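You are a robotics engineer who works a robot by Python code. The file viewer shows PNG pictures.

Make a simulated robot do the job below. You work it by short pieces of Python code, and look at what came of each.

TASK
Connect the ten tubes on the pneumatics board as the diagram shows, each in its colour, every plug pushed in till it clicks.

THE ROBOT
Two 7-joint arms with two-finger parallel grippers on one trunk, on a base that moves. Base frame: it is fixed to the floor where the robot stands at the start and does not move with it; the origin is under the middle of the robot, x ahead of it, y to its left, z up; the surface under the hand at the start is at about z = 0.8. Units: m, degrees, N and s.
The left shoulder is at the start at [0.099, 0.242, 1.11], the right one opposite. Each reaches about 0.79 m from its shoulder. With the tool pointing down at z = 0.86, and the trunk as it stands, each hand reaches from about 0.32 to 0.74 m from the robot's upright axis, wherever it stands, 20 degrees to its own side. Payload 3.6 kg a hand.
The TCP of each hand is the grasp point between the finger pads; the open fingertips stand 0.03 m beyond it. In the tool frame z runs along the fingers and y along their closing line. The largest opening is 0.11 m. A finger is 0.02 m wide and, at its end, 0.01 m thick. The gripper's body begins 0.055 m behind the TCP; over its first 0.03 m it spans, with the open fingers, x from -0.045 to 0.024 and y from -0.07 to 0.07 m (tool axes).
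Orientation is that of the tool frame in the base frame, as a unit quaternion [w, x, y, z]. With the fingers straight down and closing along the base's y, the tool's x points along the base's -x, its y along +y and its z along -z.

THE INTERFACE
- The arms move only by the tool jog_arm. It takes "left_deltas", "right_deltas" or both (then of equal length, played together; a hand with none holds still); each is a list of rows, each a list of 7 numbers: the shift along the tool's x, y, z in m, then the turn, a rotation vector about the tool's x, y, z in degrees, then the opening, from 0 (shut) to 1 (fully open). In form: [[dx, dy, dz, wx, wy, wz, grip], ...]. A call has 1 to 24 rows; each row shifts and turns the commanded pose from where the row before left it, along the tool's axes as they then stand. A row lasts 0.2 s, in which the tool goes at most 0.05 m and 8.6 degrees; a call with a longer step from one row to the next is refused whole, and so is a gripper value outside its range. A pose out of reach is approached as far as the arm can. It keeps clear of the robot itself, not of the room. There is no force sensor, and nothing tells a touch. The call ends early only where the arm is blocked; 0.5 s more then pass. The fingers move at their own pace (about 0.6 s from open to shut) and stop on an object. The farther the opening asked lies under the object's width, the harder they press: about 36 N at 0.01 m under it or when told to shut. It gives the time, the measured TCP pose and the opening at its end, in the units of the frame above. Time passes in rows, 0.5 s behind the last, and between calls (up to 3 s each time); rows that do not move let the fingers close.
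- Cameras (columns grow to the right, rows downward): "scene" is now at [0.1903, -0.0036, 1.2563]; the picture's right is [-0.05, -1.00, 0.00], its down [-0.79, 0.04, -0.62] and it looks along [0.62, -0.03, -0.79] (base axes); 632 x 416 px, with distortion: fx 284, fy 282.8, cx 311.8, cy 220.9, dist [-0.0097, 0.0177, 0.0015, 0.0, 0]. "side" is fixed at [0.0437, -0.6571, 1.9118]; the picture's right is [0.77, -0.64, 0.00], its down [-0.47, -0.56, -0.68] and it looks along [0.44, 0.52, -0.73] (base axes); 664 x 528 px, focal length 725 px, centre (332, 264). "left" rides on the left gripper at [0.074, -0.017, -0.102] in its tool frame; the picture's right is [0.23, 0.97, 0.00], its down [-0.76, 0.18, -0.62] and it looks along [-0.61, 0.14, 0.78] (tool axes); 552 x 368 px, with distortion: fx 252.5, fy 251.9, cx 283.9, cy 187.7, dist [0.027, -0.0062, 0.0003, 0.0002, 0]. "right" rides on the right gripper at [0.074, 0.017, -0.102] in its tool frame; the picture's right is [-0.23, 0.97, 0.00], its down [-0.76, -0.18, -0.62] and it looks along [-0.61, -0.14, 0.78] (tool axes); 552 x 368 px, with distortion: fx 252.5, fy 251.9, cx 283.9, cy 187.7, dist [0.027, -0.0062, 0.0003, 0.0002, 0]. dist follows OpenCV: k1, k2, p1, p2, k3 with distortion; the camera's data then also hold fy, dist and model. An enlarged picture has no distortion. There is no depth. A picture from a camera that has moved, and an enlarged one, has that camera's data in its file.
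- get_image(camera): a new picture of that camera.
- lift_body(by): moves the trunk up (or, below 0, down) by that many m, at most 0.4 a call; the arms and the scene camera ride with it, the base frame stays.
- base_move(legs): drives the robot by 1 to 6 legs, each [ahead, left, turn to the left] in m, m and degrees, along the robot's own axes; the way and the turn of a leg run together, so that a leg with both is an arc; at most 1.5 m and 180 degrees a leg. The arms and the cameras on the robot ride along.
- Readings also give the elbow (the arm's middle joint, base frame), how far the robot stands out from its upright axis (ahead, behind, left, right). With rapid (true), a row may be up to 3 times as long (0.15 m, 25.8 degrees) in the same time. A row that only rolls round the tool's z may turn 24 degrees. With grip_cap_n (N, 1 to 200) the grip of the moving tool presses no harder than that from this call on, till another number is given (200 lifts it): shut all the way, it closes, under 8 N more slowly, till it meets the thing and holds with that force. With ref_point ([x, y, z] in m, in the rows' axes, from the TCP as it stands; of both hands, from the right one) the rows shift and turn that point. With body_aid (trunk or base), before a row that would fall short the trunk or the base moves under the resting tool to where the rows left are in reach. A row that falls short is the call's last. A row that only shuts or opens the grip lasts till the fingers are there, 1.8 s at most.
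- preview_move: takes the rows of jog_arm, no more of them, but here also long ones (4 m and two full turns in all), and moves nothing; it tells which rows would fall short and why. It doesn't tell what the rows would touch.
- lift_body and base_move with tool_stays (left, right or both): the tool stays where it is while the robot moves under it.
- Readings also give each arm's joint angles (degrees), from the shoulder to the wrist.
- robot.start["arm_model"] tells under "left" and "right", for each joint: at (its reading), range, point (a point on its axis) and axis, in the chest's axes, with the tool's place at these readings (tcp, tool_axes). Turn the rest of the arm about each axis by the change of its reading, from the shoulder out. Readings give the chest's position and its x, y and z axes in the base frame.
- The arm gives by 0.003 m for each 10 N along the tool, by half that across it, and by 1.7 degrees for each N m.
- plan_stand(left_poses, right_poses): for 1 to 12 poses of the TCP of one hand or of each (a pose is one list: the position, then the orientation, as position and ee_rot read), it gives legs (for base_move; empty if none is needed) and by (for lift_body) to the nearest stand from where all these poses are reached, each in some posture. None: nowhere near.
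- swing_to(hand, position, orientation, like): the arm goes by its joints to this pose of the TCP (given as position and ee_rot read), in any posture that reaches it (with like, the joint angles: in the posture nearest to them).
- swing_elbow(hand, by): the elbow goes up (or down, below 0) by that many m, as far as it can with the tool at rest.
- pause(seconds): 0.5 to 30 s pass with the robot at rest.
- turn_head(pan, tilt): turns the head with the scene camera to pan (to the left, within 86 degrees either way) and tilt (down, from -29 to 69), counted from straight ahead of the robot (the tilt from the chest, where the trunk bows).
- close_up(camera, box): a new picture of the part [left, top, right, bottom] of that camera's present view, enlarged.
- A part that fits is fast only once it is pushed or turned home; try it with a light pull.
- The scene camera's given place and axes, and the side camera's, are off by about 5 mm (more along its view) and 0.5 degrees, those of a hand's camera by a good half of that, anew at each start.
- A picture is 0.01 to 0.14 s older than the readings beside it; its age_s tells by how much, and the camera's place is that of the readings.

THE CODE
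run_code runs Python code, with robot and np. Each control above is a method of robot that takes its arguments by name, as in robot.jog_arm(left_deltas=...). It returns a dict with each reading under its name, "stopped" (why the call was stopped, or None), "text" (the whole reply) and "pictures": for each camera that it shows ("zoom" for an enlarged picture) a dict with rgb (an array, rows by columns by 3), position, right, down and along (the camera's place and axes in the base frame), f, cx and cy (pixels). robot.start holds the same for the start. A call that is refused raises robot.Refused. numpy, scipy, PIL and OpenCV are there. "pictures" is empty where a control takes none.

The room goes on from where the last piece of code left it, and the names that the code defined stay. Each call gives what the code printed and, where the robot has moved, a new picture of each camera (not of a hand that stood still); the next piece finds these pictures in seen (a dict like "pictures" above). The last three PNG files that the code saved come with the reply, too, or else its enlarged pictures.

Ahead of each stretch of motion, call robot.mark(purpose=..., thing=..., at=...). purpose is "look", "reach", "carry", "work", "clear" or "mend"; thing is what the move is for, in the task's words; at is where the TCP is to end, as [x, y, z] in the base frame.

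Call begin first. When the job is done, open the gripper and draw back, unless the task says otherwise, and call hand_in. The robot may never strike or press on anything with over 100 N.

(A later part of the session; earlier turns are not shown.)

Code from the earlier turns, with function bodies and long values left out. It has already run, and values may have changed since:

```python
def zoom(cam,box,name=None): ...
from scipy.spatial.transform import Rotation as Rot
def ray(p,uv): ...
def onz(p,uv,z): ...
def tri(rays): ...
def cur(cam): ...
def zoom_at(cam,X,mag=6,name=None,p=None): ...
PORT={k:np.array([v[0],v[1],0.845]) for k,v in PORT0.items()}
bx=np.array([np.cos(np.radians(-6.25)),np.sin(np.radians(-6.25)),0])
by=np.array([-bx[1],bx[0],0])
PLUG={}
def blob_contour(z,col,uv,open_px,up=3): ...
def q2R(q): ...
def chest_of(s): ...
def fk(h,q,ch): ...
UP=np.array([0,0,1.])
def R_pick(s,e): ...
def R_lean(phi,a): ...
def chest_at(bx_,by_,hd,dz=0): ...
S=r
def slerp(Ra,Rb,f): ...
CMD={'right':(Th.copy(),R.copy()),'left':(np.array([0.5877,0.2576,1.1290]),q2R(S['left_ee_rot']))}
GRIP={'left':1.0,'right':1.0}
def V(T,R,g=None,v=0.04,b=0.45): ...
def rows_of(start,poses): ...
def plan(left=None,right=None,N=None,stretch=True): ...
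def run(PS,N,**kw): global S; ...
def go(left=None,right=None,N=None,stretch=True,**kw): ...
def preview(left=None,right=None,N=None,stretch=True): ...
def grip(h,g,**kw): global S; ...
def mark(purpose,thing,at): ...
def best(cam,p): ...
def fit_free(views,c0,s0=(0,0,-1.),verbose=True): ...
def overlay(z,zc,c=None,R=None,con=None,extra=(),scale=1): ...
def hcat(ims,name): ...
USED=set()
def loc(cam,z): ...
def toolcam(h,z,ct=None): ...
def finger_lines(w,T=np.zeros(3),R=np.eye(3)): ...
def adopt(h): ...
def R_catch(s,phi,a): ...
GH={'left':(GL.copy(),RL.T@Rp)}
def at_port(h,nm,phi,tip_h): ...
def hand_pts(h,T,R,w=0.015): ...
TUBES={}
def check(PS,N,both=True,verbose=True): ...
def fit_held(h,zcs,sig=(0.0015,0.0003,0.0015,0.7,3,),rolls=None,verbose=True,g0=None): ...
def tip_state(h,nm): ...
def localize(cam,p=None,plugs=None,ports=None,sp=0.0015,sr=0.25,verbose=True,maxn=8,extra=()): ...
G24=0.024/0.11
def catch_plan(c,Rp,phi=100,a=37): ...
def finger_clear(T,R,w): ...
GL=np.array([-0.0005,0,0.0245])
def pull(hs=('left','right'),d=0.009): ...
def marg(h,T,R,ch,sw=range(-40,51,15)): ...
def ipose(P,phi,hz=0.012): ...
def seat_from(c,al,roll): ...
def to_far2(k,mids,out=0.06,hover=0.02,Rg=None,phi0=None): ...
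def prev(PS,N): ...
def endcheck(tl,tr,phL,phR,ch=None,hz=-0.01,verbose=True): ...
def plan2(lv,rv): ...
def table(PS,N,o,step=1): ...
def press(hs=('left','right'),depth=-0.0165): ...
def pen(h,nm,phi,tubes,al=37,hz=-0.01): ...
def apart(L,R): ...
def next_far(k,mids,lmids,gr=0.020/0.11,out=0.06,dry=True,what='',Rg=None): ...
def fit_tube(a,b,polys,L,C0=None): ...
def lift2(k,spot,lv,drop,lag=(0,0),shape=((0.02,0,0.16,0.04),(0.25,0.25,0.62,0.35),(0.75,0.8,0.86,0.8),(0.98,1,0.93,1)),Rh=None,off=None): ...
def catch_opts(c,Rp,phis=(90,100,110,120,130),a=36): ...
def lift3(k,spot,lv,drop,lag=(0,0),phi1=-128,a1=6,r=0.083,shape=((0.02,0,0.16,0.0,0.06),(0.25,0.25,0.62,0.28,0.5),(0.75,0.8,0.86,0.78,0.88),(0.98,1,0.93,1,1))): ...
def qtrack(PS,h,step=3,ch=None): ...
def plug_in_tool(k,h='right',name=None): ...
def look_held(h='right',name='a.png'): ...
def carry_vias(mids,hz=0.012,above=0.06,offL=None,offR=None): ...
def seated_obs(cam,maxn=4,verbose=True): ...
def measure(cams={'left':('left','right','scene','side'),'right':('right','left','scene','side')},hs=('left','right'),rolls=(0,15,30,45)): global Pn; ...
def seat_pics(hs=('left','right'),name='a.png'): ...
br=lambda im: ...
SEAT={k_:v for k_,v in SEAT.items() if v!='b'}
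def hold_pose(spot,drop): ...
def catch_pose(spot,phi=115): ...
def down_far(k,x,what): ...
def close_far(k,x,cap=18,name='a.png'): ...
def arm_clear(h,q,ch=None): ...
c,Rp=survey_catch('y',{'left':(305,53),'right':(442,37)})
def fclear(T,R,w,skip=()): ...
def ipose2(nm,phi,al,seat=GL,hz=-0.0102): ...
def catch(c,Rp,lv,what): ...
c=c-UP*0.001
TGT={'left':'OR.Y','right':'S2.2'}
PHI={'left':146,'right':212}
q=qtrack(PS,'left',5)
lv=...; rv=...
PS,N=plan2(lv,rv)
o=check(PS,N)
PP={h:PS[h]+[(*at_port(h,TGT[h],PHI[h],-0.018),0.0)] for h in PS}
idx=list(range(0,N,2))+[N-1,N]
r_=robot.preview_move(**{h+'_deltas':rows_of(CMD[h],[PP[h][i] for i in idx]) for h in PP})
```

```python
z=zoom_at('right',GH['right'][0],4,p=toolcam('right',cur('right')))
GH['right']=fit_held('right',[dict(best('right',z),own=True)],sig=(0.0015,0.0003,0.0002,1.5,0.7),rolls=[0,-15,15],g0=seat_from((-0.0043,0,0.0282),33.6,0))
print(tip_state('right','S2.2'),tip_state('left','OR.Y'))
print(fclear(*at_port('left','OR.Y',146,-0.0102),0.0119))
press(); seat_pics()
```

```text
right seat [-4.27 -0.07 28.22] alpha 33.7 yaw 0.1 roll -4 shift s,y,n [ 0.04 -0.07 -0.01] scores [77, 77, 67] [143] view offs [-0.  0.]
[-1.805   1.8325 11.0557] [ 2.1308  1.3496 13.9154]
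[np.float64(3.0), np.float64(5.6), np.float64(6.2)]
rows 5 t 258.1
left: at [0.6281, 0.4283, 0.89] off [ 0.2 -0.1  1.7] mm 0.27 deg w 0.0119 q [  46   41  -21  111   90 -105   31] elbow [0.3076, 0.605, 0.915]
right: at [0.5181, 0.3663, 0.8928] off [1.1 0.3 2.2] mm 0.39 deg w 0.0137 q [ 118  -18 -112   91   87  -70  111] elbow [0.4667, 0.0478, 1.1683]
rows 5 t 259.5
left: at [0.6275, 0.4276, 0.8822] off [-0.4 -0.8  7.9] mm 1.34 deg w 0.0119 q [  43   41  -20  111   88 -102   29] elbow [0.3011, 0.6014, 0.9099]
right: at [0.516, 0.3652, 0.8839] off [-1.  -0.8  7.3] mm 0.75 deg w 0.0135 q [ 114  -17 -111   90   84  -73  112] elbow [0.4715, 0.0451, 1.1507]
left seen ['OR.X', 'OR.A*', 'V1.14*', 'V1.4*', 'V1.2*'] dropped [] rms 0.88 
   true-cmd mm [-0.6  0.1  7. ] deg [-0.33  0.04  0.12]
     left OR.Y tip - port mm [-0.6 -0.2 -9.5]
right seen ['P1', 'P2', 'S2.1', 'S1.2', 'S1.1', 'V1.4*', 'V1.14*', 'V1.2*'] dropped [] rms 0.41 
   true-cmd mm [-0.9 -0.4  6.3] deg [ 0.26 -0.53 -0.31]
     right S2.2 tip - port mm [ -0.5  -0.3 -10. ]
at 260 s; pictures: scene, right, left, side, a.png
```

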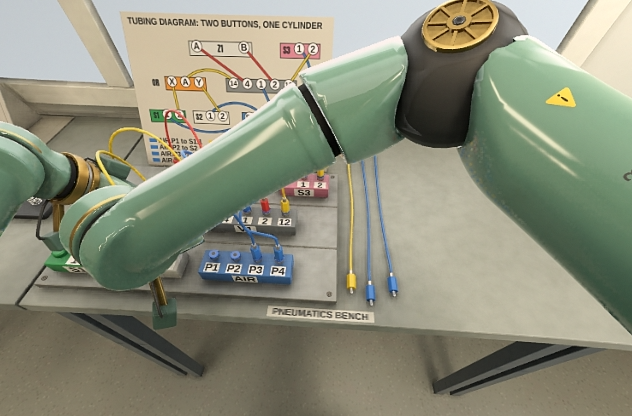

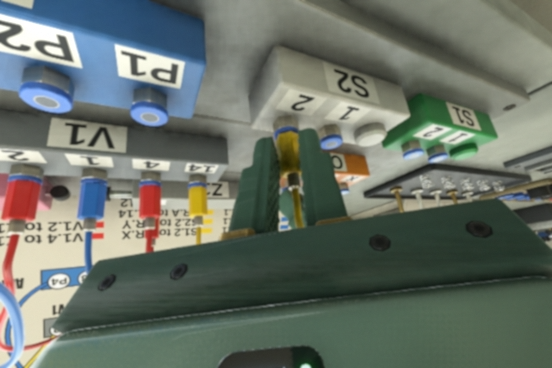

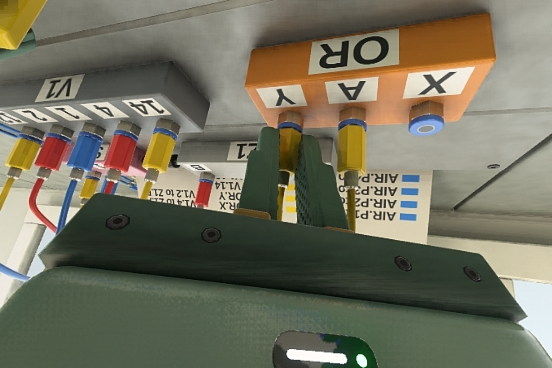

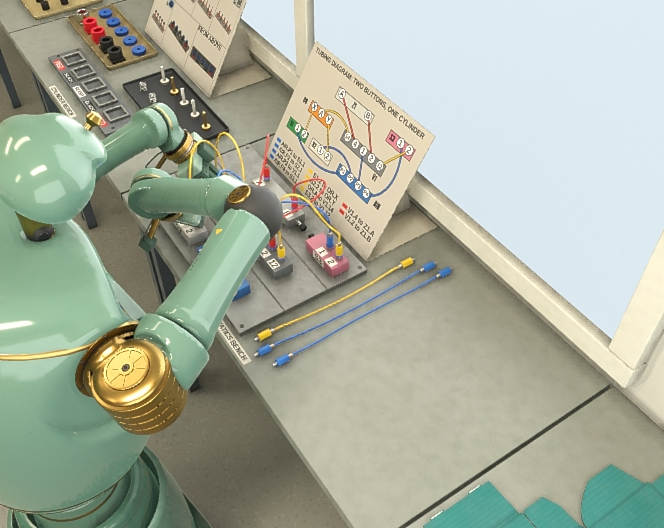

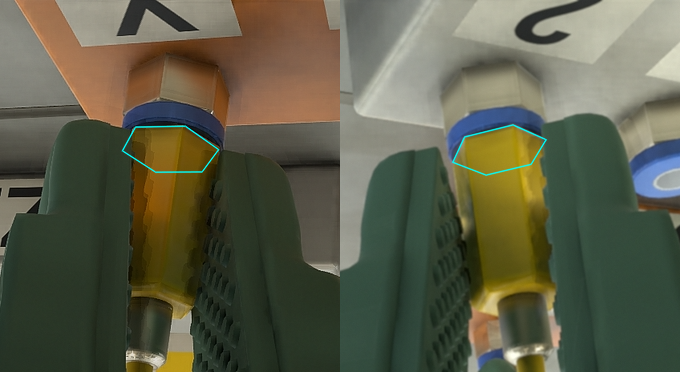

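```python
def gap_pics(name='b.png'):
    hcat([br(zoom_at(h,GH[h][0]+GH[h][1][:,0]*0.012,6,p=toolcam(h,cur(h)))['rgb']) for h in('left','right')],name)
gap_pics(); z=zoom('left',[255,95,385,180]); hcat([br(z['rgb'])],'a.png'); print(np.round(np.degrees(Rot.from_matrix(q2R(S['left_ee_rot'])@CMD['left'][1].T).as_rotvec()),2))
```

```text
[-0.58 -1.19 -0.16]
at 260 s; pictures: b.png, a.png
```

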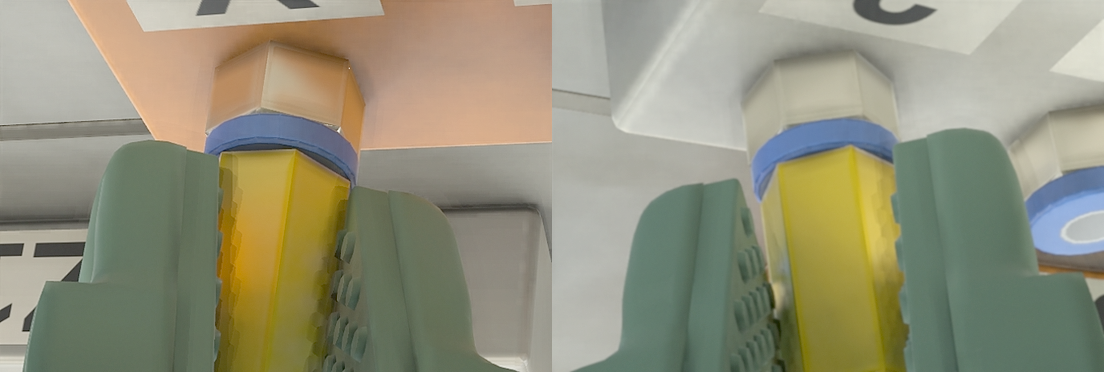

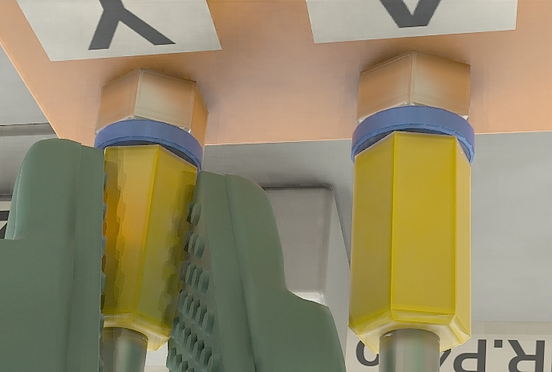

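```python
Tl,Rl=CMD['left']; Tr,Rr=CMD['right']; g16=0.016/0.11
mark('work','light pull on the plug in S2.2; press the plug home in OR.Y',Tl)
run({'left':[(Tl+UP*0.0035,Rl,0.0),(Tl+UP*0.007,Rl,g16),(Tl+UP*0.007,Rl,g16),(Tl+UP*0.007,Rl,g16),(Tl+UP*0.0092,Rl,g16)],'right':[(Tr+UP*0.0093*f,Rr,0.0) for f in(0.3,0.6,0.85,1,1)]},5)
grip('left',0.0)
z=zoom_at('left',GH['left'][0],4,p=toolcam('left',cur('left'))); g0=(GH['left'][0]+GH['left'][1][:,0]*0.0022,GH['left'][1])
GH['left']=fit_held('left',[dict(best('left',z),own=True)],sig=(0.002,0.0003,0.0003,0.7,1),rolls=[30],g0=g0)
T2=CMD['left'][0]-UP*0.0072; go(left=[V(T2,Rl,v=0.004)]); seat_pics(); gap_pics()
```

```text
rows 5 t 261.4
left: at [0.6289, 0.4279, 0.8833] off [ 1.  -0.5 -0.2] mm 0.34 deg w 0.0157 q [  44   41  -21  111   89 -103   30] elbow [0.3034, 0.5991, 0.9164]
right: at [0.5178, 0.3649, 0.8836] off [ 0.8 -1.1 -2.3] mm 0.68 deg w 0.0135 q [ 114  -17 -110   90   86  -73  110] elbow [0.4727, 0.0473, 1.1523]
grip None 262.0
left: at [0.6278, 0.4276, 0.883] off [-0.1 -0.8 -0.5] mm 0.42 deg w 0.0119 q [  44   41  -21  111   89 -103   30] elbow [0.3051, 0.6003, 0.9118]
left seat [ 0.19 -0.1  24.58] alpha 34.2 yaw 0.3 roll 34 shift s,y,n [-0.57 -0.1  -0.  ] scores [53] [94] view offs [-0. -0.]
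rows 3 t 263.1
left: at [0.6272, 0.4287, 0.8848] off [-0.7  0.3  8.5] mm 1.18 deg w 0.0119 q [  43   41  -20  112   88 -102   30] elbow [0.3037, 0.6019, 0.9082]
left seen ['OR.X', 'V1.14*', 'V1.4*', 'V1.2*', 'V1.12*'] dropped [] rms 0.62 
   true-cmd mm [-0.6  0.5  6.2] deg [-0.42  0.09  0.16]
     left OR.Y tip - port mm [-0.7  0.4 -9.9]
right seen ['P1', 'P2', 'S2.1', 'S1.2', 'S1.1', 'V1.4*', 'V1.14*', 'V1.2*'] dropped [] rms 0.4 
   true-cmd mm [-0.4 -0.  -2.3] deg [-0.44  0.1   0.03]
     right S2.2 tip - port mm [-0.5 -0.4 -9.6]
at 263 s; pictures: scene, side, a.png, b.png
```

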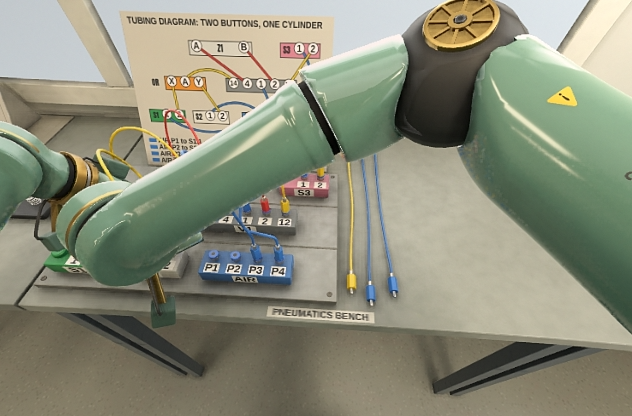

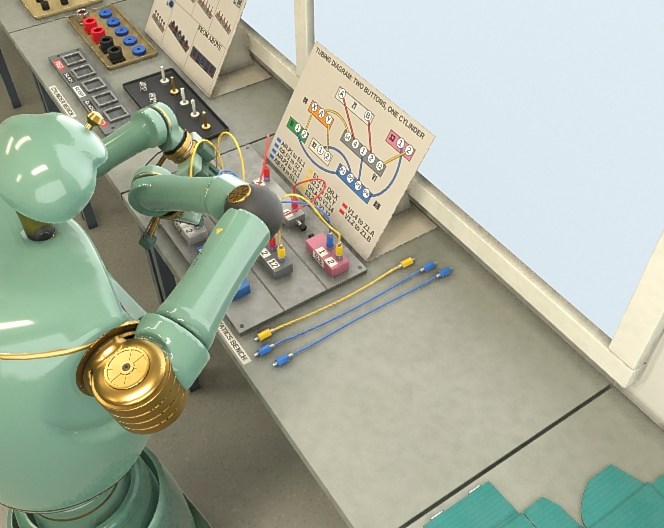

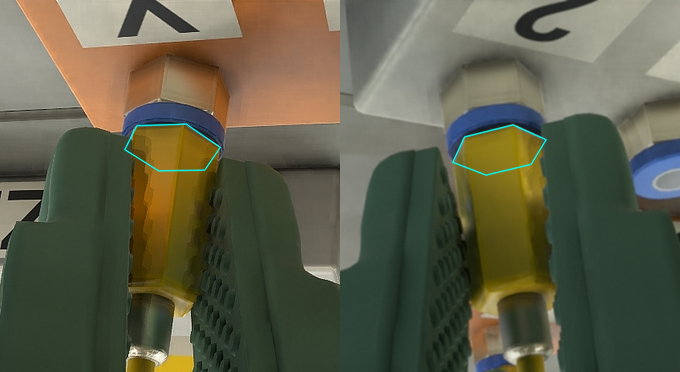

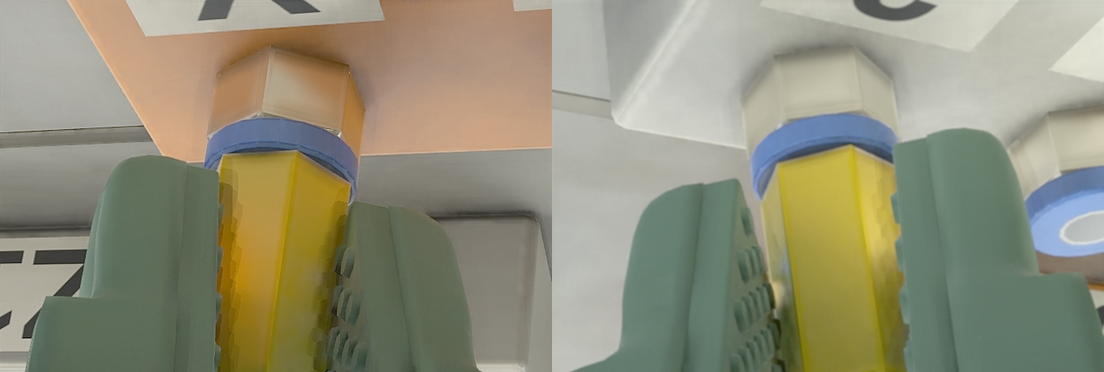

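```python
pull(('left',),d=0.0102); seat_pics(('left',)); gap_pics()
```

```text
rows 3 t 263.8
left: at [0.6281, 0.4274, 0.8842] off [ 0.2 -1.  -2.3] mm 0.05 deg w 0.0119 q [  44   41  -21  111   89 -104   31] elbow [0.308, 0.5989, 0.9139]
left seen ['OR.X', 'V1.14*', 'V1.4*', 'V1.2*', 'Z1.B*'] dropped [] rms 0.65 
   true-cmd mm [-0.6  0.3 -3.7] deg [-0.15 -0.01  0.06]
     left OR.Y tip - port mm [-0.6  0.4 -9.6]
at 264 s; pictures: scene, side, a.png, b.png
```

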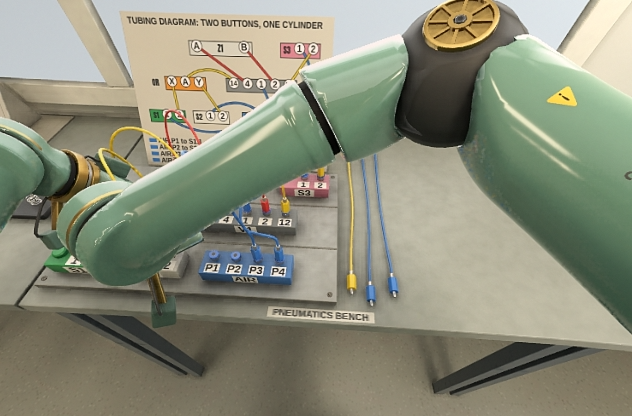

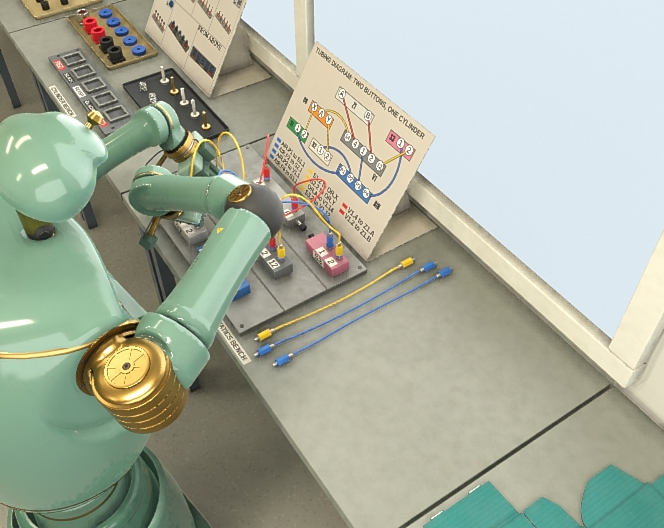

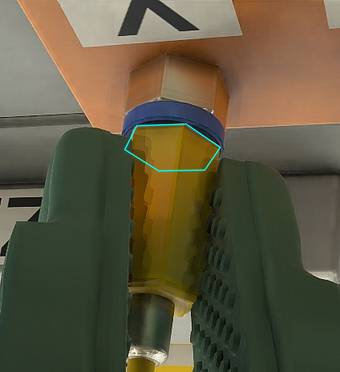

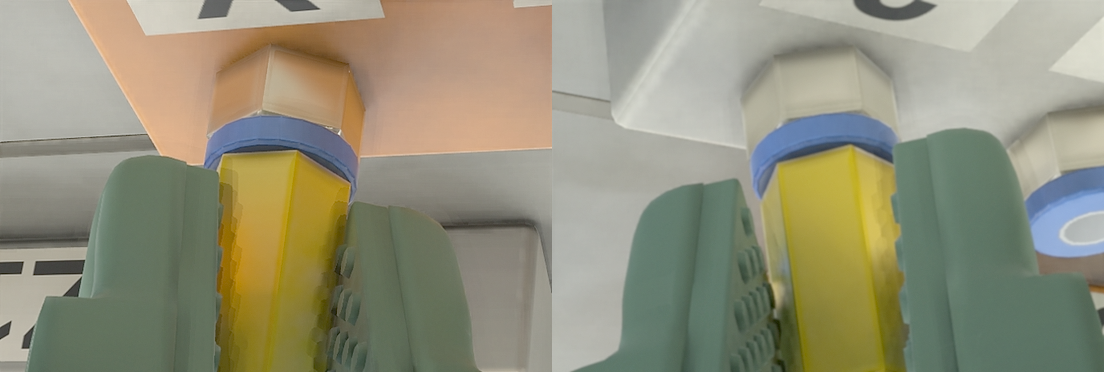

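```python
SEAT.update({'S2.2':'y','OR.Y':'y'})
A_,B_=PORT['S2.2']+UP*0.034,PORT['OR.Y']+UP*0.034
TUBES['Y3']=fit_tube('S2.2','OR.Y',[],0.299,np.array([A_,(0.534,0.378,0.905),(0.545,0.405,0.95),(0.575,0.445,0.995),(0.615,0.45,0.985),(0.638,0.43,0.93),B_]))
E=34
def pick_pose(k,e=None,h=0.006,back=0.0015):
    g=PLUG[k]; R=R_pick(g['s'],E if e is None else e); corner=g['c']-UP*h-g['s']*back
    return corner-R@np.array([-0.01,0,0.03]),R
def next_far(k,mids,lmids,gr={'left':0.0165/0.11,'right':0.02/0.11},out=0.06,outl=0.10,dry=True,what='',Rg=None,dz={'left':0.003,'right':0.0025}):
    G0=dict(GRIP); C0=dict(CMD)
    for h in GRIP: GRIP[h]=gr[h]; CMD[h]=(CMD[h][0]-UP*dz[h],CMD[h][1])
    rel={h:[(CMD[h][0],CMD[h][1],gr[h])]*3 for h in CMD}
    rv=to_far2(k,mids,out=out,Rg=Rg); rv[2]['g']=G24
    Tl,Rl=CMD['left']; lv=[V(Tl-Rl[:,2]*outl,Rl,v=0.025)]+[V(m,Rl if R is None else R) for m,R in lmids]
    PS,N=plan(lv,rv,stretch=('right',)); GRIP.update(G0); CMD.update(C0)
    PS={h:rel[h]+PS[h] for h in PS}; N+=3
    if dry: o=check(PS,N); table(PS,N,o,2); prev(PS,N); return PS
    n1=max(N-24,7)
    mark('clear','let go of the plugs in '+' and '.join(TGT.values()),PS['right'][n1-1][0]); run({h:PS[h][:n1] for h in PS},n1)
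    mark('reach',what,rv[-1]['T']); run({h:PS[h][n1:] for h in PS},N-n1)
    localize('right',maxn=5); adopt('right'); return plug_in_tool(k,name='a.png')
k=(2,'F')
mids=[((0.455,0.30,1.03),0.02),((0.49,0.11,1.05),0.25),((0.72,-0.02,0.99),0.8)]; lm=[((0.52,0.50,1.04),R_lean(135,36)),((0.47,0.44,1.08),R_lean(120,38))]
PS=next_far(k,mids,lm); q=qtrack(PS,'right',5)
```

```text
hands apart min 33 | ferrules apart max 642 end 642 | left: over things 4 diagram 161 tubes -5 | right: over things 4 diagram 50 tubes 7
0 [0.628 0.428 0.884] [0.517 0.366 0.883] [ 33 115   4 161   3   4 258   7]
2 [0.628 0.428 0.884] [0.517 0.366 0.883] [ 33 115   4 161   3   4 258   7]
4 [0.612 0.439 0.913] [0.499 0.355 0.915] [ 47 126  33 189  -5  35 282  19]
6 [0.588 0.455 0.953] [0.476 0.33  0.971] [ 74 153  74 231  25  91 324  40]
8 [0.551 0.48  1.003] [0.463 0.276 1.025] [128 202 124 289  54 147 356  37]
10 [0.502 0.478 1.054] [0.474 0.199 1.041] [192 256 175 356  87 157 346  67]
12 [0.47 0.44 1.08] [0.499 0.134 1.043] [230 283 202 393  94 156 319 106]
14 [0.47 0.44 1.08] [0.535 0.092 1.037] [274 329 202 393  94 186 283 107]
16 [0.47 0.44 1.08] [0.576 0.062 1.027] [316 369 202 393  94 175 245 108]
18 [0.47 0.44 1.08] [0.619 0.037 1.016] [345 409 202 393  94 165 207 110]
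20 [0.47 0.44 1.08] [0.664 0.013 1.003] [363 452 202 393  94 153 170 112]
22 [0.47 0.44 1.08] [ 0.71  -0.007  0.984] [382 498 202 393  94 138 135 103]
24 [0.47 0.44 1.08] [ 0.762 -0.022  0.954] [401 547 202 393  94 112 104  97]
26 [0.47 0.44 1.08] [ 0.818 -0.027  0.905] [418 600 202 393  94  68  80  79]
28 [0.47 0.44 1.08] [ 0.845 -0.029  0.856] [436 636 202 393  94  21  52  79]
rows 30 every row is in reach
  4          err   0.0 margin    9 q [100 -11 -94  97  83 -98 112] elbow [0.49 0.02 1.09]
  9          err   0.0 margin   16 q [ 121    7  -86  124  106 -106  110] elbow [ 0.49 -0.08  1.21]
  14         err   0.0 margin    8 q [ 116   35  -85  136  102 -109   57] elbow [ 0.46 -0.23  1.17]
  19         err   0.0 margin   11 q [ 104   44  -84  124   84 -104   -2] elbow [ 0.45 -0.27  1.12]
  24         err   0.0 margin   25 q [ 94  42 -84 101  58 -83 -61] elbow [ 0.45 -0.26  1.07]
  29         err   0.0 margin   49 q [ 84  28 -87  69  37 -60 -88] elbow [ 0.47 -0.19  1.01]
at 264 s; pictures: scene, side
```

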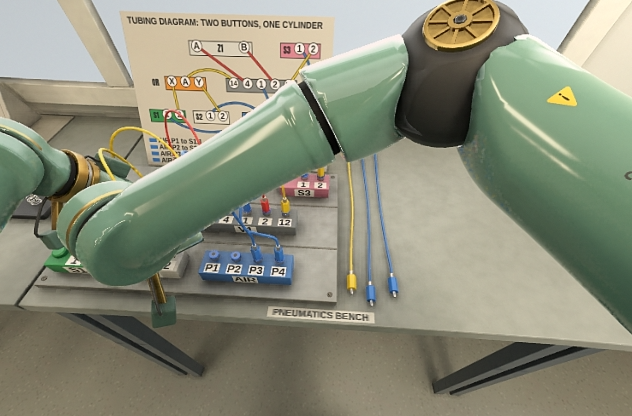

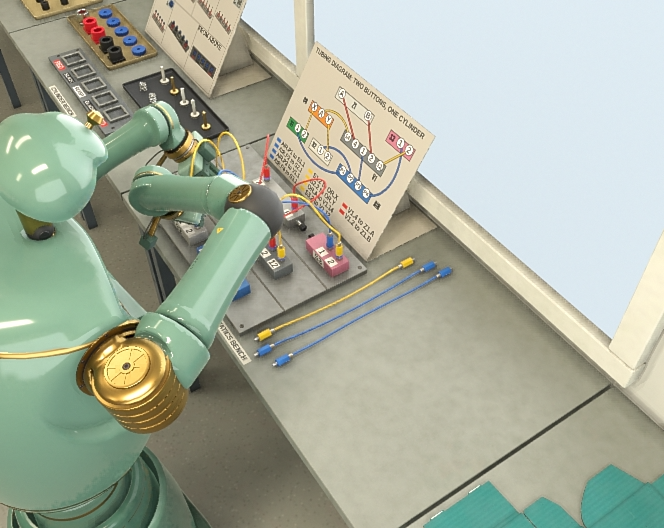

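```python
G24=0.0205/0.11
x=next_far(k,mids,lm,dry=False,what='far plug of a blue tube')
zs=zoom('scene',[60,110,260,300]); zd=zoom('side',[140,110,300,260]); hcat([zs['rgb'],zd['rgb']],'b.png'); cs,cd=best('scene',zs),best('side',zd); pl_=cur('left')
```

```text
rows 7 t 265.7
left: at [0.5871, 0.4551, 0.9508] off [-0.9 -0.2 -2.7] mm 0.64 deg w 0.0168 q [  46   52  -16  120  103 -109   38] elbow [0.2887, 0.6438, 0.9562]
right: at [0.477, 0.3306, 0.9709] off [1.3 1.1 0.1] mm 0.35 deg w 0.0204 q [ 127  -10 -102  106   96  -80  116] elbow [0.4638, 0.0104, 1.2226]
rows 23 t 271.5
left: at [0.4676, 0.44, 1.0794] off [-2.4  0.  -0.6] mm 0.16 deg w 0.0168 q [  54   70   -5  130  145 -110   28] elbow [0.2459, 0.6958, 1.0428]
right: at [0.8486, -0.0268, 0.8465] off [1.6 2.4 2.5] mm 0.18 deg w 0.0204 q [  99   25 -115   69   44  -53  -72] elbow [0.4921, -0.1808, 1.075]
right seen [(2, 'F')] dropped [] rms 0.01 
   true-cmd mm [2.2 0.7 0.9] deg [ 0.04 -0.12  0.01]
plug seen off (world mm) [ 0.7  0.1 -1.9] 0.1 inl 0.98
at 271 s; pictures: scene, right, left, side, a.png, b.png
```

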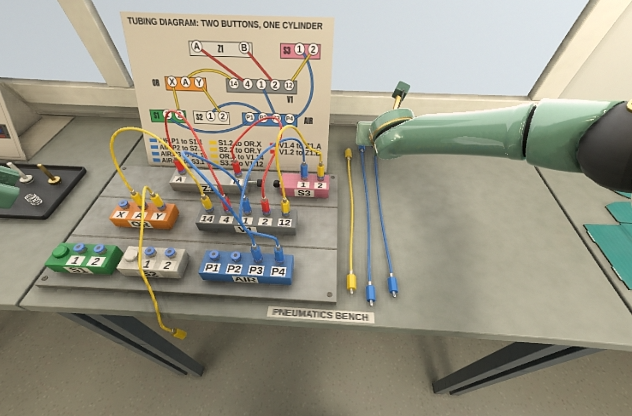

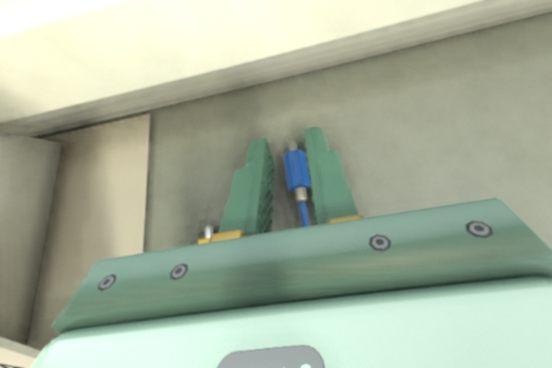

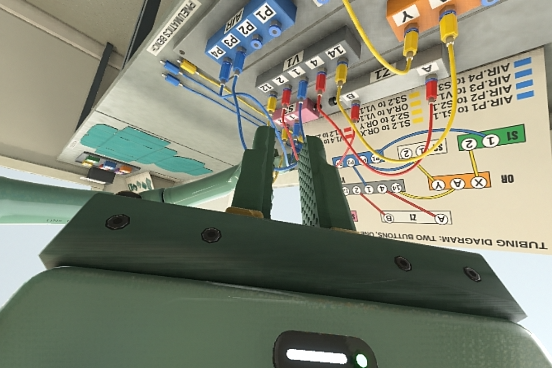

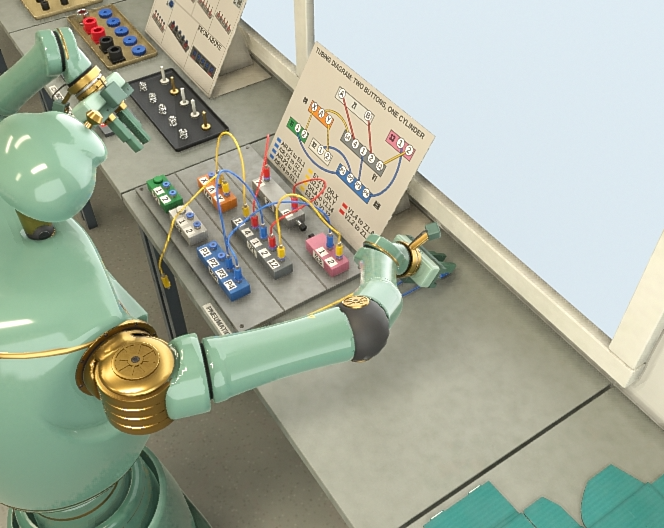

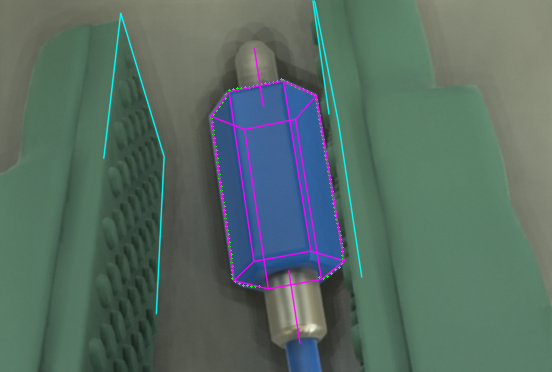

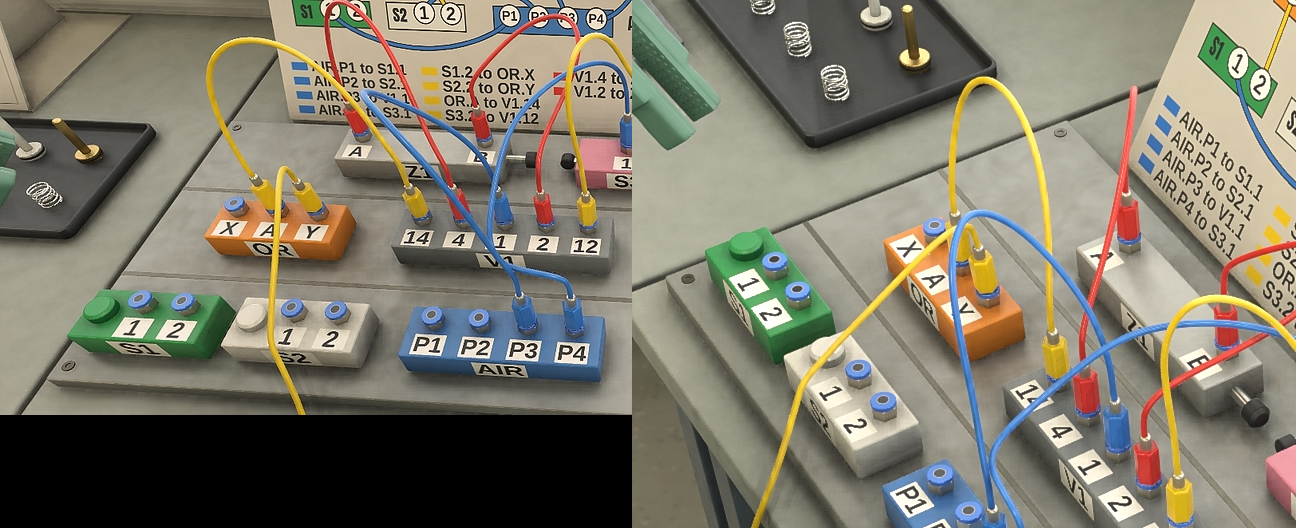

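```python
xF2=x.copy(); USED.discard('S2.2'); SEAT.pop('S2.2'); TUBES.pop('Y3')
z1=zoom('scene',[125,290,215,350]); z2=zoom('side',[135,240,205,300]); z3=zoom('scene',[130,180,180,225]); z4=zoom('left',[380,0,480,85])
hcat([z1['rgb'],z2['rgb']],'a.png'); hcat([z3['rgb'],z4['rgb']],'b.png')
```

```text
at 271 s; pictures: a.png, b.png
```

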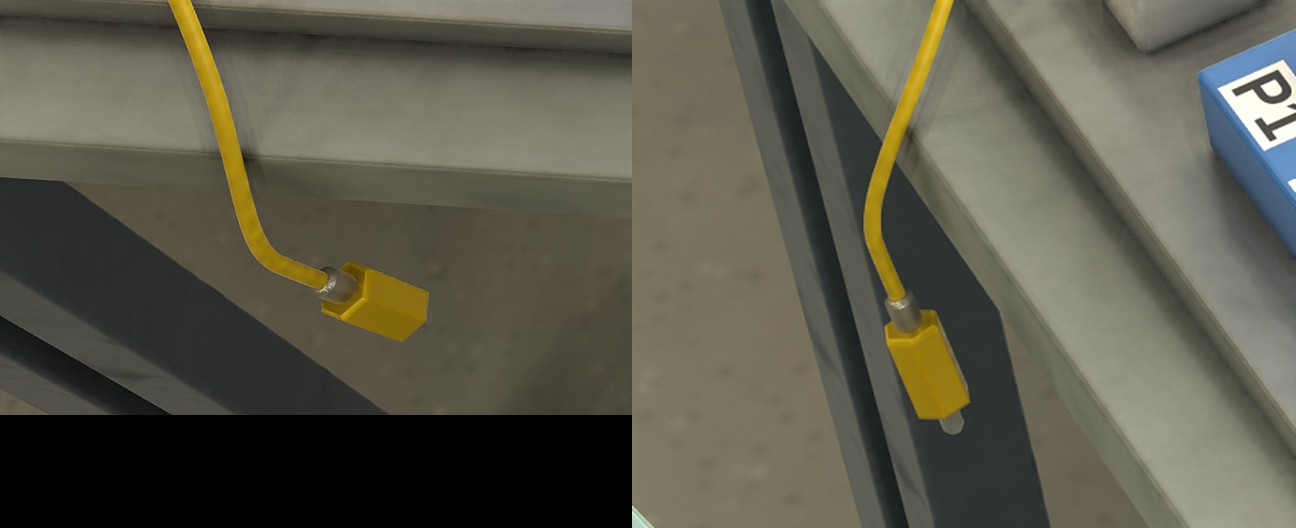

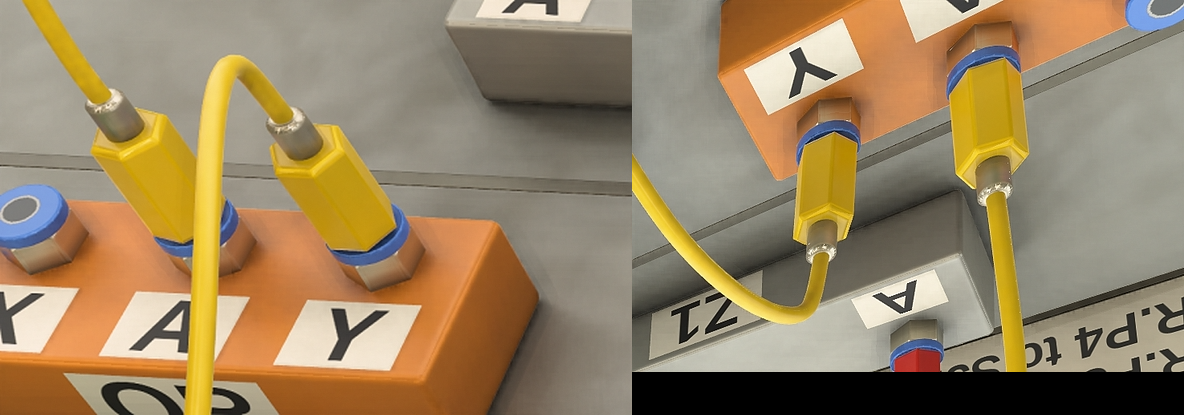

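```python
localize('scene',maxn=3); localize('side',maxn=3,extra=[])
c1,c2=loc('scene',z1),loc('side',z2)
tp=lambda a,b:tri([ray(c1,a),ray(c2,(b[0]-632,b[1]))])
for a,b,n_ in[((375,302),(927,365),'centre'),((328,283),(900,300),'ferrule top'),((265,255),(872,232),'kink'),((228,150),(900,128),'edge?')]: print(n_,tp(a,b))
views=[]
for z,zc,u in((z1,c1,(375,302)),(z2,c2,(295,365))):
    con=blob_contour(z,'y',np.array(u,float),0.009*z['f']/((tp((375,302),(927,365))[0]-zc['position'])@zc['along'])); views.append((zc,con))
```

```text
scene 10 seen [-0.3  0.2 -0.1] [-0.   -0.   -0.01]
side 7 seen [-0.  -0.1  0.1] [-0.  0.  0.]
centre (array([0.4374, 0.3812, 0.7306]), [2.355951085974877e-05, 2.3559510859877126e-05])
ferrule top (array([0.4356, 0.3839, 0.7533]), [0.00020521565970639207, 0.00020521565970627539])
kink (array([0.4369, 0.3929, 0.7701]), [0.0003573334560125293, 0.00035733345601255225])
edge? (array([0.4518, 0.3948, 0.7963]), [0.00136453774516313, 0.0013645377451630973])
at 271 s; pictures: 2185_zoom.png, 2186_zoom.png, 2187_zoom.png
```

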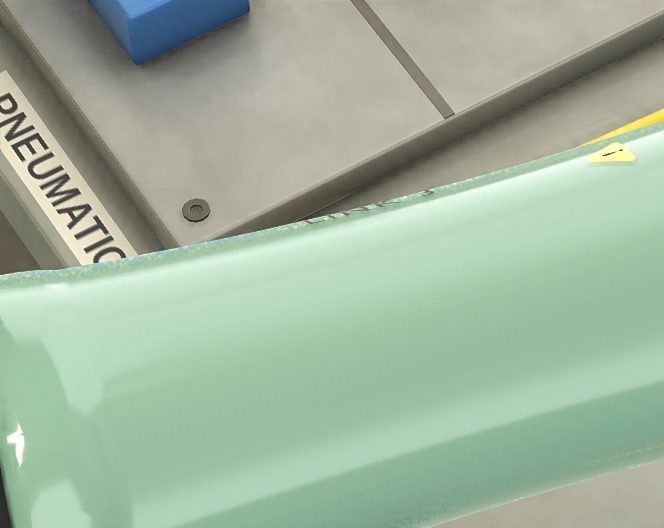

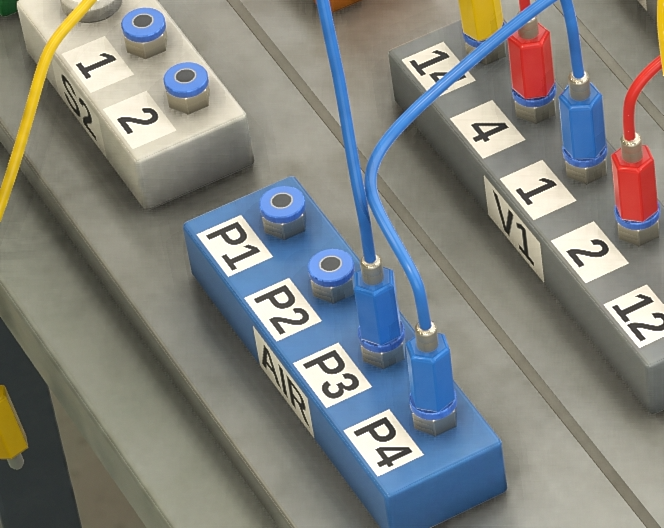

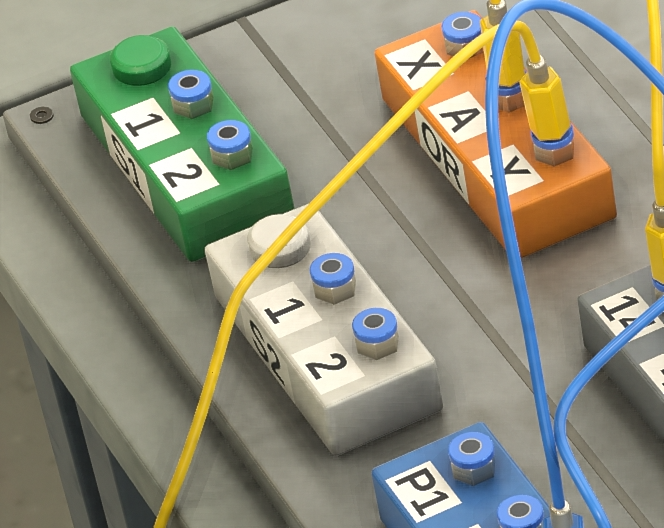

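```python
cH,RH=fit_free(views,np.array([0.4374,0.3812,0.7306]),(0.08,-0.12,-1))
hcat([overlay(z,v[0],cH,RH,v[1]) for z,v in zip((z1,z2),views)],'a.png')
uv_=lambda P:((P-PORT['P4'])@bx,(P-PORT['P4'])@by)
e1,e2=onz(c1,(20,141),0.7985),onz(c1,(620,177),0.7985); print(e1,e2,uv_(e1),uv_(e2),uv_(cH)); p1,p2=onz(c1,(20,8),0.812),onz(c1,(620,42),0.812); print(uv_(p1),uv_(p2))
UE=(uv_(e1)[0]+uv_(e2)[0])/2
def bench_clear(h,T,R,w):
    P,r=hand_pts(h,T,R,w); u=(P-PORT['P4'])@bx; d=np.full(len(P),1.)
    for u0,z0,z1_ in((UE,0.755,0.7985),(-0.058,0.79,0.813),(-0.037,0.8,0.85)):
        du=u0-u; dz=np.maximum(z0-P[:,2],P[:,2]-z1_); d=np.minimum(d,np.where((du>0)&(dz>0),np.hypot(du,dz),np.maximum(du,dz))-r)
    return int(d.min()*1000)
ch=chest_of(S)
for a in(35,42,48):
    for phi in(130,140,150,160,170):
        R=R_catch(RH[:,0],phi,a); T=cH-R@GL; M=R.T@RH; rl=np.degrees(np.arctan2(M[:,1]@np.cross(M[:,0],[0,1,0]),M[1,1]))%60
        print(a,phi,'roll',round(rl),'bench',bench_clear('left',T,R,0.028),'margin',marg('left',T,R,ch,range(-60,61,15)))
```

```text
centre [0.437  0.3805 0.7316] axis [ 0.0427 -0.2332 -0.9715] tilt 13.7 inliers 0.92
[0.4569 0.4434 0.7985] [0.4418 0.3014 0.7985] (np.float64(-0.08315722409718962), np.float64(0.24092467180350452)) (np.float64(-0.08270094414491026), np.float64(0.09808452177934078)) (np.float64(-0.09601462576306972), np.float64(0.1761968083926728))
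(np.float64(-0.05631942807494218), np.float64(0.2466258605352205)) (np.float64(-0.055744648698032424), np.float64(0.10189837843696606))
35 130 roll 31 bench -3 margin 16
35 140 roll 42 bench 1 margin 12
35 150 roll 52 bench 11 margin 9
35 160 roll 1 bench 14 margin 6
35 170 roll 11 bench 13 margin 4
42 130 roll 31 bench -3 margin 18
42 140 roll 42 bench 7 margin 14
42 150 roll 52 bench 13 margin 11
42 160 roll 1 bench 16 margin 7
42 170 roll 11 bench 14 margin 5
48 130 roll 31 bench 1 margin 3
48 140 roll 42 bench 12 margin 17
48 150 roll 52 bench 15 margin 13
48 160 roll 1 bench 17 margin 9
48 170 roll 11 bench 14 margin 7
at 271 s; pictures: a.png
```

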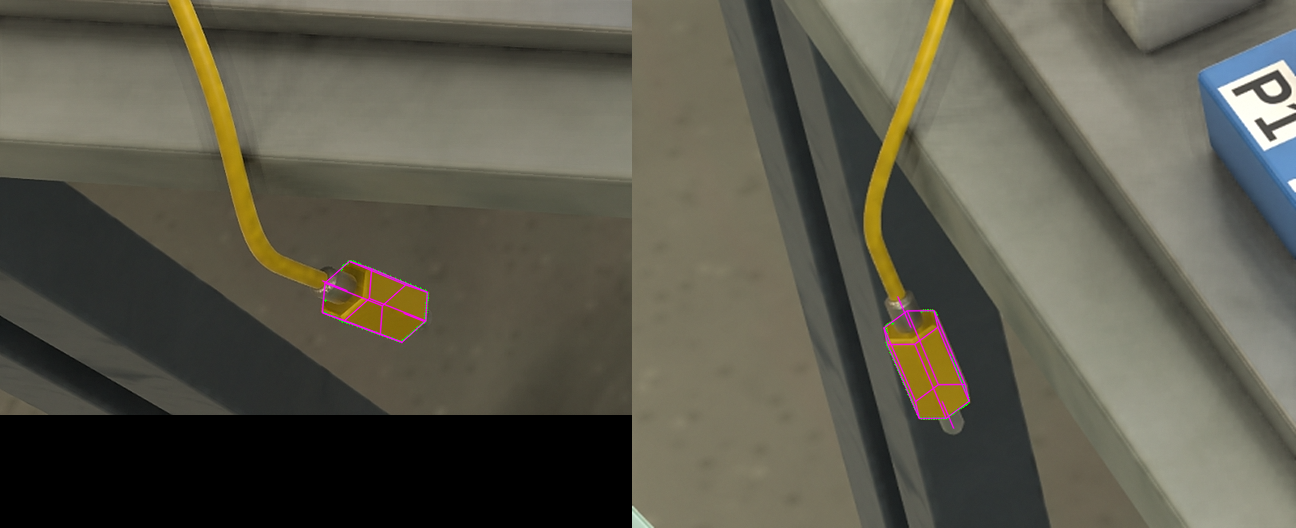

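```python
RG=R_catch(RH[:,0],153,41); TG=cH-RG@GL
lv=[V((0.425,0.435,0.93),R_lean(125,36),g=0.036/0.11),V((0.405,0.415,0.82),slerp(R_lean(125,36),RG,0.75)),V(TG-RG[:,2]*0.04,RG,v=0.025)]
PS,N=plan(lv); print([bench_clear('left',p[0],p[1],0.036) for p in PS['left']]); o=check(PS,N)
PP={'left':PS['left']+[(TG,RG,0.3)]}; prev(PP,N+1); q=qtrack(PP,'left',2)
```

```text
[184, 147, 112, 81, 57, 47, 20, 16, 20, 22]
hands apart min 437 | ferrules apart max 638 end 619 | left: over things -69 diagram 356 tubes 148 | right: over things 10 diagram 49 tubes 80
rows 11 left hand would fall short: row 4, 5, 6, 7, 8, 9 (row 4: joint 4 at its end (1 is at the shoulder); short by 0.011 m and 1.0 degrees; another posture of the arm reaches the last pose; with body_aid the robot looks for a place from which the rows are in reach)
  1          err   0.0 margin    7 q [ 24  78  12 137 133 -93  16] elbow [0.19 0.7  1.05]
  3          err   6.8 margin    0 q [ -2  66  24 144 118 -92  16] elbow [0.15 0.69 0.99]
  5          err  37.7 margin    0 q [-16  48  22 144  96 -86  12] elbow [0.08 0.63 0.92]
  7          err  35.6 margin    0 q [-25  27  17 144  79 -77   2] elbow [0.02 0.54 0.87]
  9          err   0.0 margin    0 q [-28  19  15 140  73 -69  -6] elbow [-0.01  0.5   0.87]
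  10         err   0.0 margin    5 q [-23  20   7 134  66 -66  -5] elbow [0.02 0.5  0.85]
at 271 s; pictures: scene, side
```

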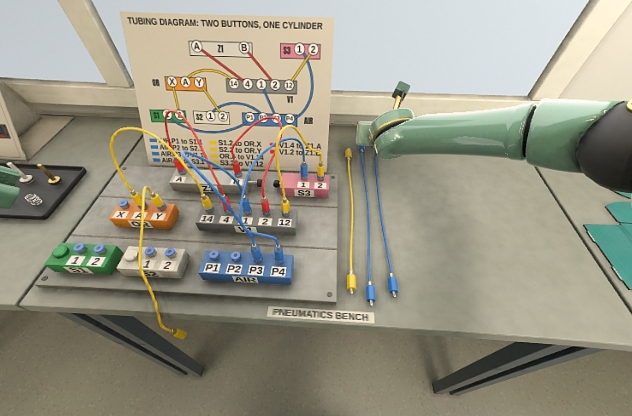

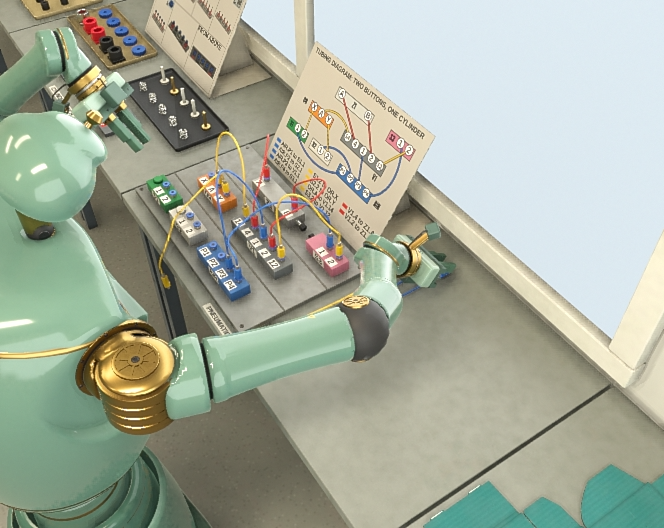

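```python
POS={'mid':('left',PS['left'][5][:2]),'mid2':('left',PS['left'][7][:2]),'grab':('left',(TG,RG)),'S2.2L':('left',ipose(PORT['S2.2'],140)),'F2':('right',pick_pose((2,'F'))),'F1':('right',pick_pose((1,'F'))),
 'c0':('left',catch_pose((0.52,0.0),110)),'c.06':('left',catch_pose((0.53,0.06),120)),'P2':('right',ipose(PORT['P2'],200)),'P1':('right',ipose(PORT['P1'],200)),'S1.2 200':('right',ipose(PORT['S1.2'],200)),'S1.2 215':('right',ipose(PORT['S1.2'],215)),
 'OR.X':('left',ipose(PORT['OR.X'],100))}
print(list(POS))
for b in[(0.01,0.2,0),(0.01,0.25,0),(0.01,0.27,-3),(0.01,0.3,-4),(0.01,0.33,-8),(0.02,0.36,-12),(0.0,0.24,3),(0.02,0.30,-1),(0.0,0.3,-6)]:
    ch=chest_at(*b); print(b,[marg(h,*P,ch,range(-40,51,22)) for h,P in POS.values()])
```

```text
['mid', 'mid2', 'grab', 'S2.2L', 'F2', 'F1', 'c0', 'c.06', 'P2', 'P1', 'S1.2 200', 'S1.2 215', 'OR.X']
(0.01, 0.2, 0) [2, 4, 15, 19, -1, 19, 21, 31, 32, 26, -1, -1, 40]
(0.01, 0.25, 0) [0, 2, 14, 19, -1, 25, 11, 22, 27, 33, -1, 4, 43]
(0.01, 0.27, -3) [-1, 0, 13, 17, -1, -1, 12, 22, 27, 33, -1, 4, 44]
(0.01, 0.3, -4) [-1, 0, 13, 17, -1, -1, 6, 18, 25, 30, 3, 9, 47]
(0.01, 0.33, -8) [-1, -1, 12, 15, -1, -1, 6, 18, 26, 30, 3, 9, 48]
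(0.02, 0.36, -12) [-1, -1, 11, 11, -1, -1, 6, 18, 25, 29, 5, 10, 50]
(0.0, 0.24, 3) [4, 6, 18, 24, -1, 28, 8, 19, 27, 33, 0, 6, 43]
(0.02, 0.3, -1) [-1, 1, 14, 18, -1, 30, 2, 14, 20, 25, 7, 13, 47]
(0.0, 0.3, -6) [-1, 0, 13, 17, -1, -1, 9, 20, 29, 34, 0, 5, 46]
at 271 s; pictures: none, as the robot has not moved
```

```python
ch=chest_of(S); q0=np.radians(S['left_joint angles']); T_,R_,pts,_=fk('left',q0,ch); print(np.round(pts,3)); 
SHL=pts[1]; WR=R_.T@(pts[5]-T_); print('wrist in tool',WR)
for q4 in(130,135,140,144):
    q=q0.copy(); q[3]=np.radians(q4); p=fk('left',q,ch)[2]; print(q4,np.linalg.norm(p[5]-p[1]))
wd=lambda T,R:np.linalg.norm(T+R@WR-SHL)
print(wd(TG,RG),[round(wd(p[0],p[1]),3) for p in PS['left']])
def bc(T,R,w):
    P,r=hand_pts('left',T,R,w); u=(P-PORT['P4'])@bx; d=np.full(len(P),1.)
    for u0,z0,z1_ in((UE,0.765,0.7985),(-0.058,0.79,0.813),(-0.037,0.8,0.85)):
        du=u0-u; dz=np.maximum(z0-P[:,2],P[:,2]-z1_); d=np.minimum(d,np.where((du>0)&(dz>0),np.hypot(du,dz),np.maximum(du,dz))-r)
    return d.min()
for z_ in(0.76,0.79,0.82,0.85,0.88,0.92):
    bs=[]
    for y_ in(0.39,0.42,0.45):
        b=None
        for phi in range(100,165,6):
            for a in range(26,62,5):
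                R=R_lean(phi,a)
                for x_ in np.arange(0.39,0.50,0.005):
                    T=np.array([x_,y_,z_])
                    if bc(T,R,0.03)>0.012 and (b is None or wd(T,R)>b[0]): b=(round(wd(T,R),3),round(x_,3),phi,a)
        bs.append(b)
    print(z_,bs)
```

```text
[[0.17  0.329 1.108]
 [0.167 0.397 1.108]
 [0.183 0.486 1.084]
 [0.245 0.694 1.046]
 [0.31  0.659 1.108]
 [0.409 0.541 1.229]
 [0.426 0.511 1.186]]
wrist in tool [-0.    0.   -0.19]
130 0.30713684150462617
135 0.28429489340054603
140 0.26092903544121065
144 0.24189234882417388
0.28752874131012246 [np.float64(0.296), np.float64(0.273), np.float64(0.254), np.float64(0.238), np.float64(0.228), np.float64(0.224), np.float64(0.228), np.float64(0.239), np.float64(0.253), np.float64(0.261)]
0.76 [(np.float64(0.349), np.float64(0.395), 106, 61), (np.float64(0.372), np.float64(0.39), 100, 61), (np.float64(0.388), np.float64(0.39), 100, 61)]
0.79 [(np.float64(0.337), np.float64(0.39), 100, 61), (np.float64(0.354), np.float64(0.395), 100, 61), (np.float64(0.374), np.float64(0.4), 100, 61)]
0.82 [(np.float64(0.327), np.float64(0.405), 100, 61), (np.float64(0.342), np.float64(0.405), 100, 61), (np.float64(0.362), np.float64(0.41), 100, 61)]
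0.85 [(np.float64(0.338), np.float64(0.445), 100, 61), (np.float64(0.356), np.float64(0.45), 100, 61), (np.float64(0.376), np.float64(0.455), 100, 61)]
0.88 [(np.float64(0.336), np.float64(0.46), 100, 61), (np.float64(0.351), np.float64(0.46), 100, 61), (np.float64(0.371), np.float64(0.465), 100, 61)]
0.92 [(np.float64(0.351), np.float64(0.495), 100, 61), (np.float64(0.366), np.float64(0.495), 100, 61), (np.float64(0.382), np.float64(0.495), 100, 61)]
at 271 s; pictures: none, as the robot has not moved
```

```python
lv=[V((0.435,0.465,0.92),R_lean(116,43),g=0.036/0.11),V((0.40,0.44,0.805),R_lean(128,47)),V(TG-RG[:,2]*0.037,RG,v=0.025)]
PS,N=plan(lv); print([(int(bc(p[0],p[1],0.036)*1000),int(wd(*p[:2])*1000)) for p in PS['left']])
tubeH=np.array([(0.436,0.385,0.753),(0.437,0.393,0.77),(0.452,0.395,0.801),(0.47,0.405,0.82),(0.51,0.425,0.847)]); tubeH=np.vstack([np.linspace(a,b,6) for a,b in zip(tubeH[:-1],tubeH[1:])])
print([int(1000*(np.linalg.norm(hand_pts('left',p[0],p[1],0.036)[0][:,None]-tubeH[None],axis=2)-hand_pts('left',p[0],p[1],0.036)[1][:,None]).min()) for p in PS['left']])
PP={'left':PS['left']+[(TG,RG,0.3)]}; prev(PP,N+1); q=qtrack(PP,'left',2)
```

```text
[(184, 301), (149, 289), (115, 282), (83, 278), (56, 275), (44, 272), (26, 269), (13, 269), (17, 268), (18, 265), (21, 263), (23, 263)]
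[189, 155, 122, 93, 69, 53, 43, 41, 34, 28, 25, 25]
rows 13 every row is in reach
  1          err   0.0 margin   10 q [ 21  75  15 134 137 -96  11] elbow [0.19 0.7  1.04]
  3          err   0.0 margin    8 q [ -2  63  28 136 128 -95   0] elbow [0.14 0.68 0.97]
  5          err   0.0 margin    6 q [-14  50  28 137 115 -90 -11] elbow [0.09 0.64 0.93]
  7          err   0.0 margin    5 q [-22  34  23 138  99 -84 -18] elbow [0.04 0.58 0.89]
  9          err   0.0 margin    5 q [-25  22  19 139  85 -78 -13] elbow [0.01 0.52 0.87]
  11         err   0.0 margin    4 q [-27  17  15 140  74 -72  -7] elbow [-0.01  0.48  0.86]
  12         err   0.0 margin    6 q [-22  18   8 134  67 -67  -6] elbow [0.02 0.49 0.85]
at 271 s; pictures: scene, side
```

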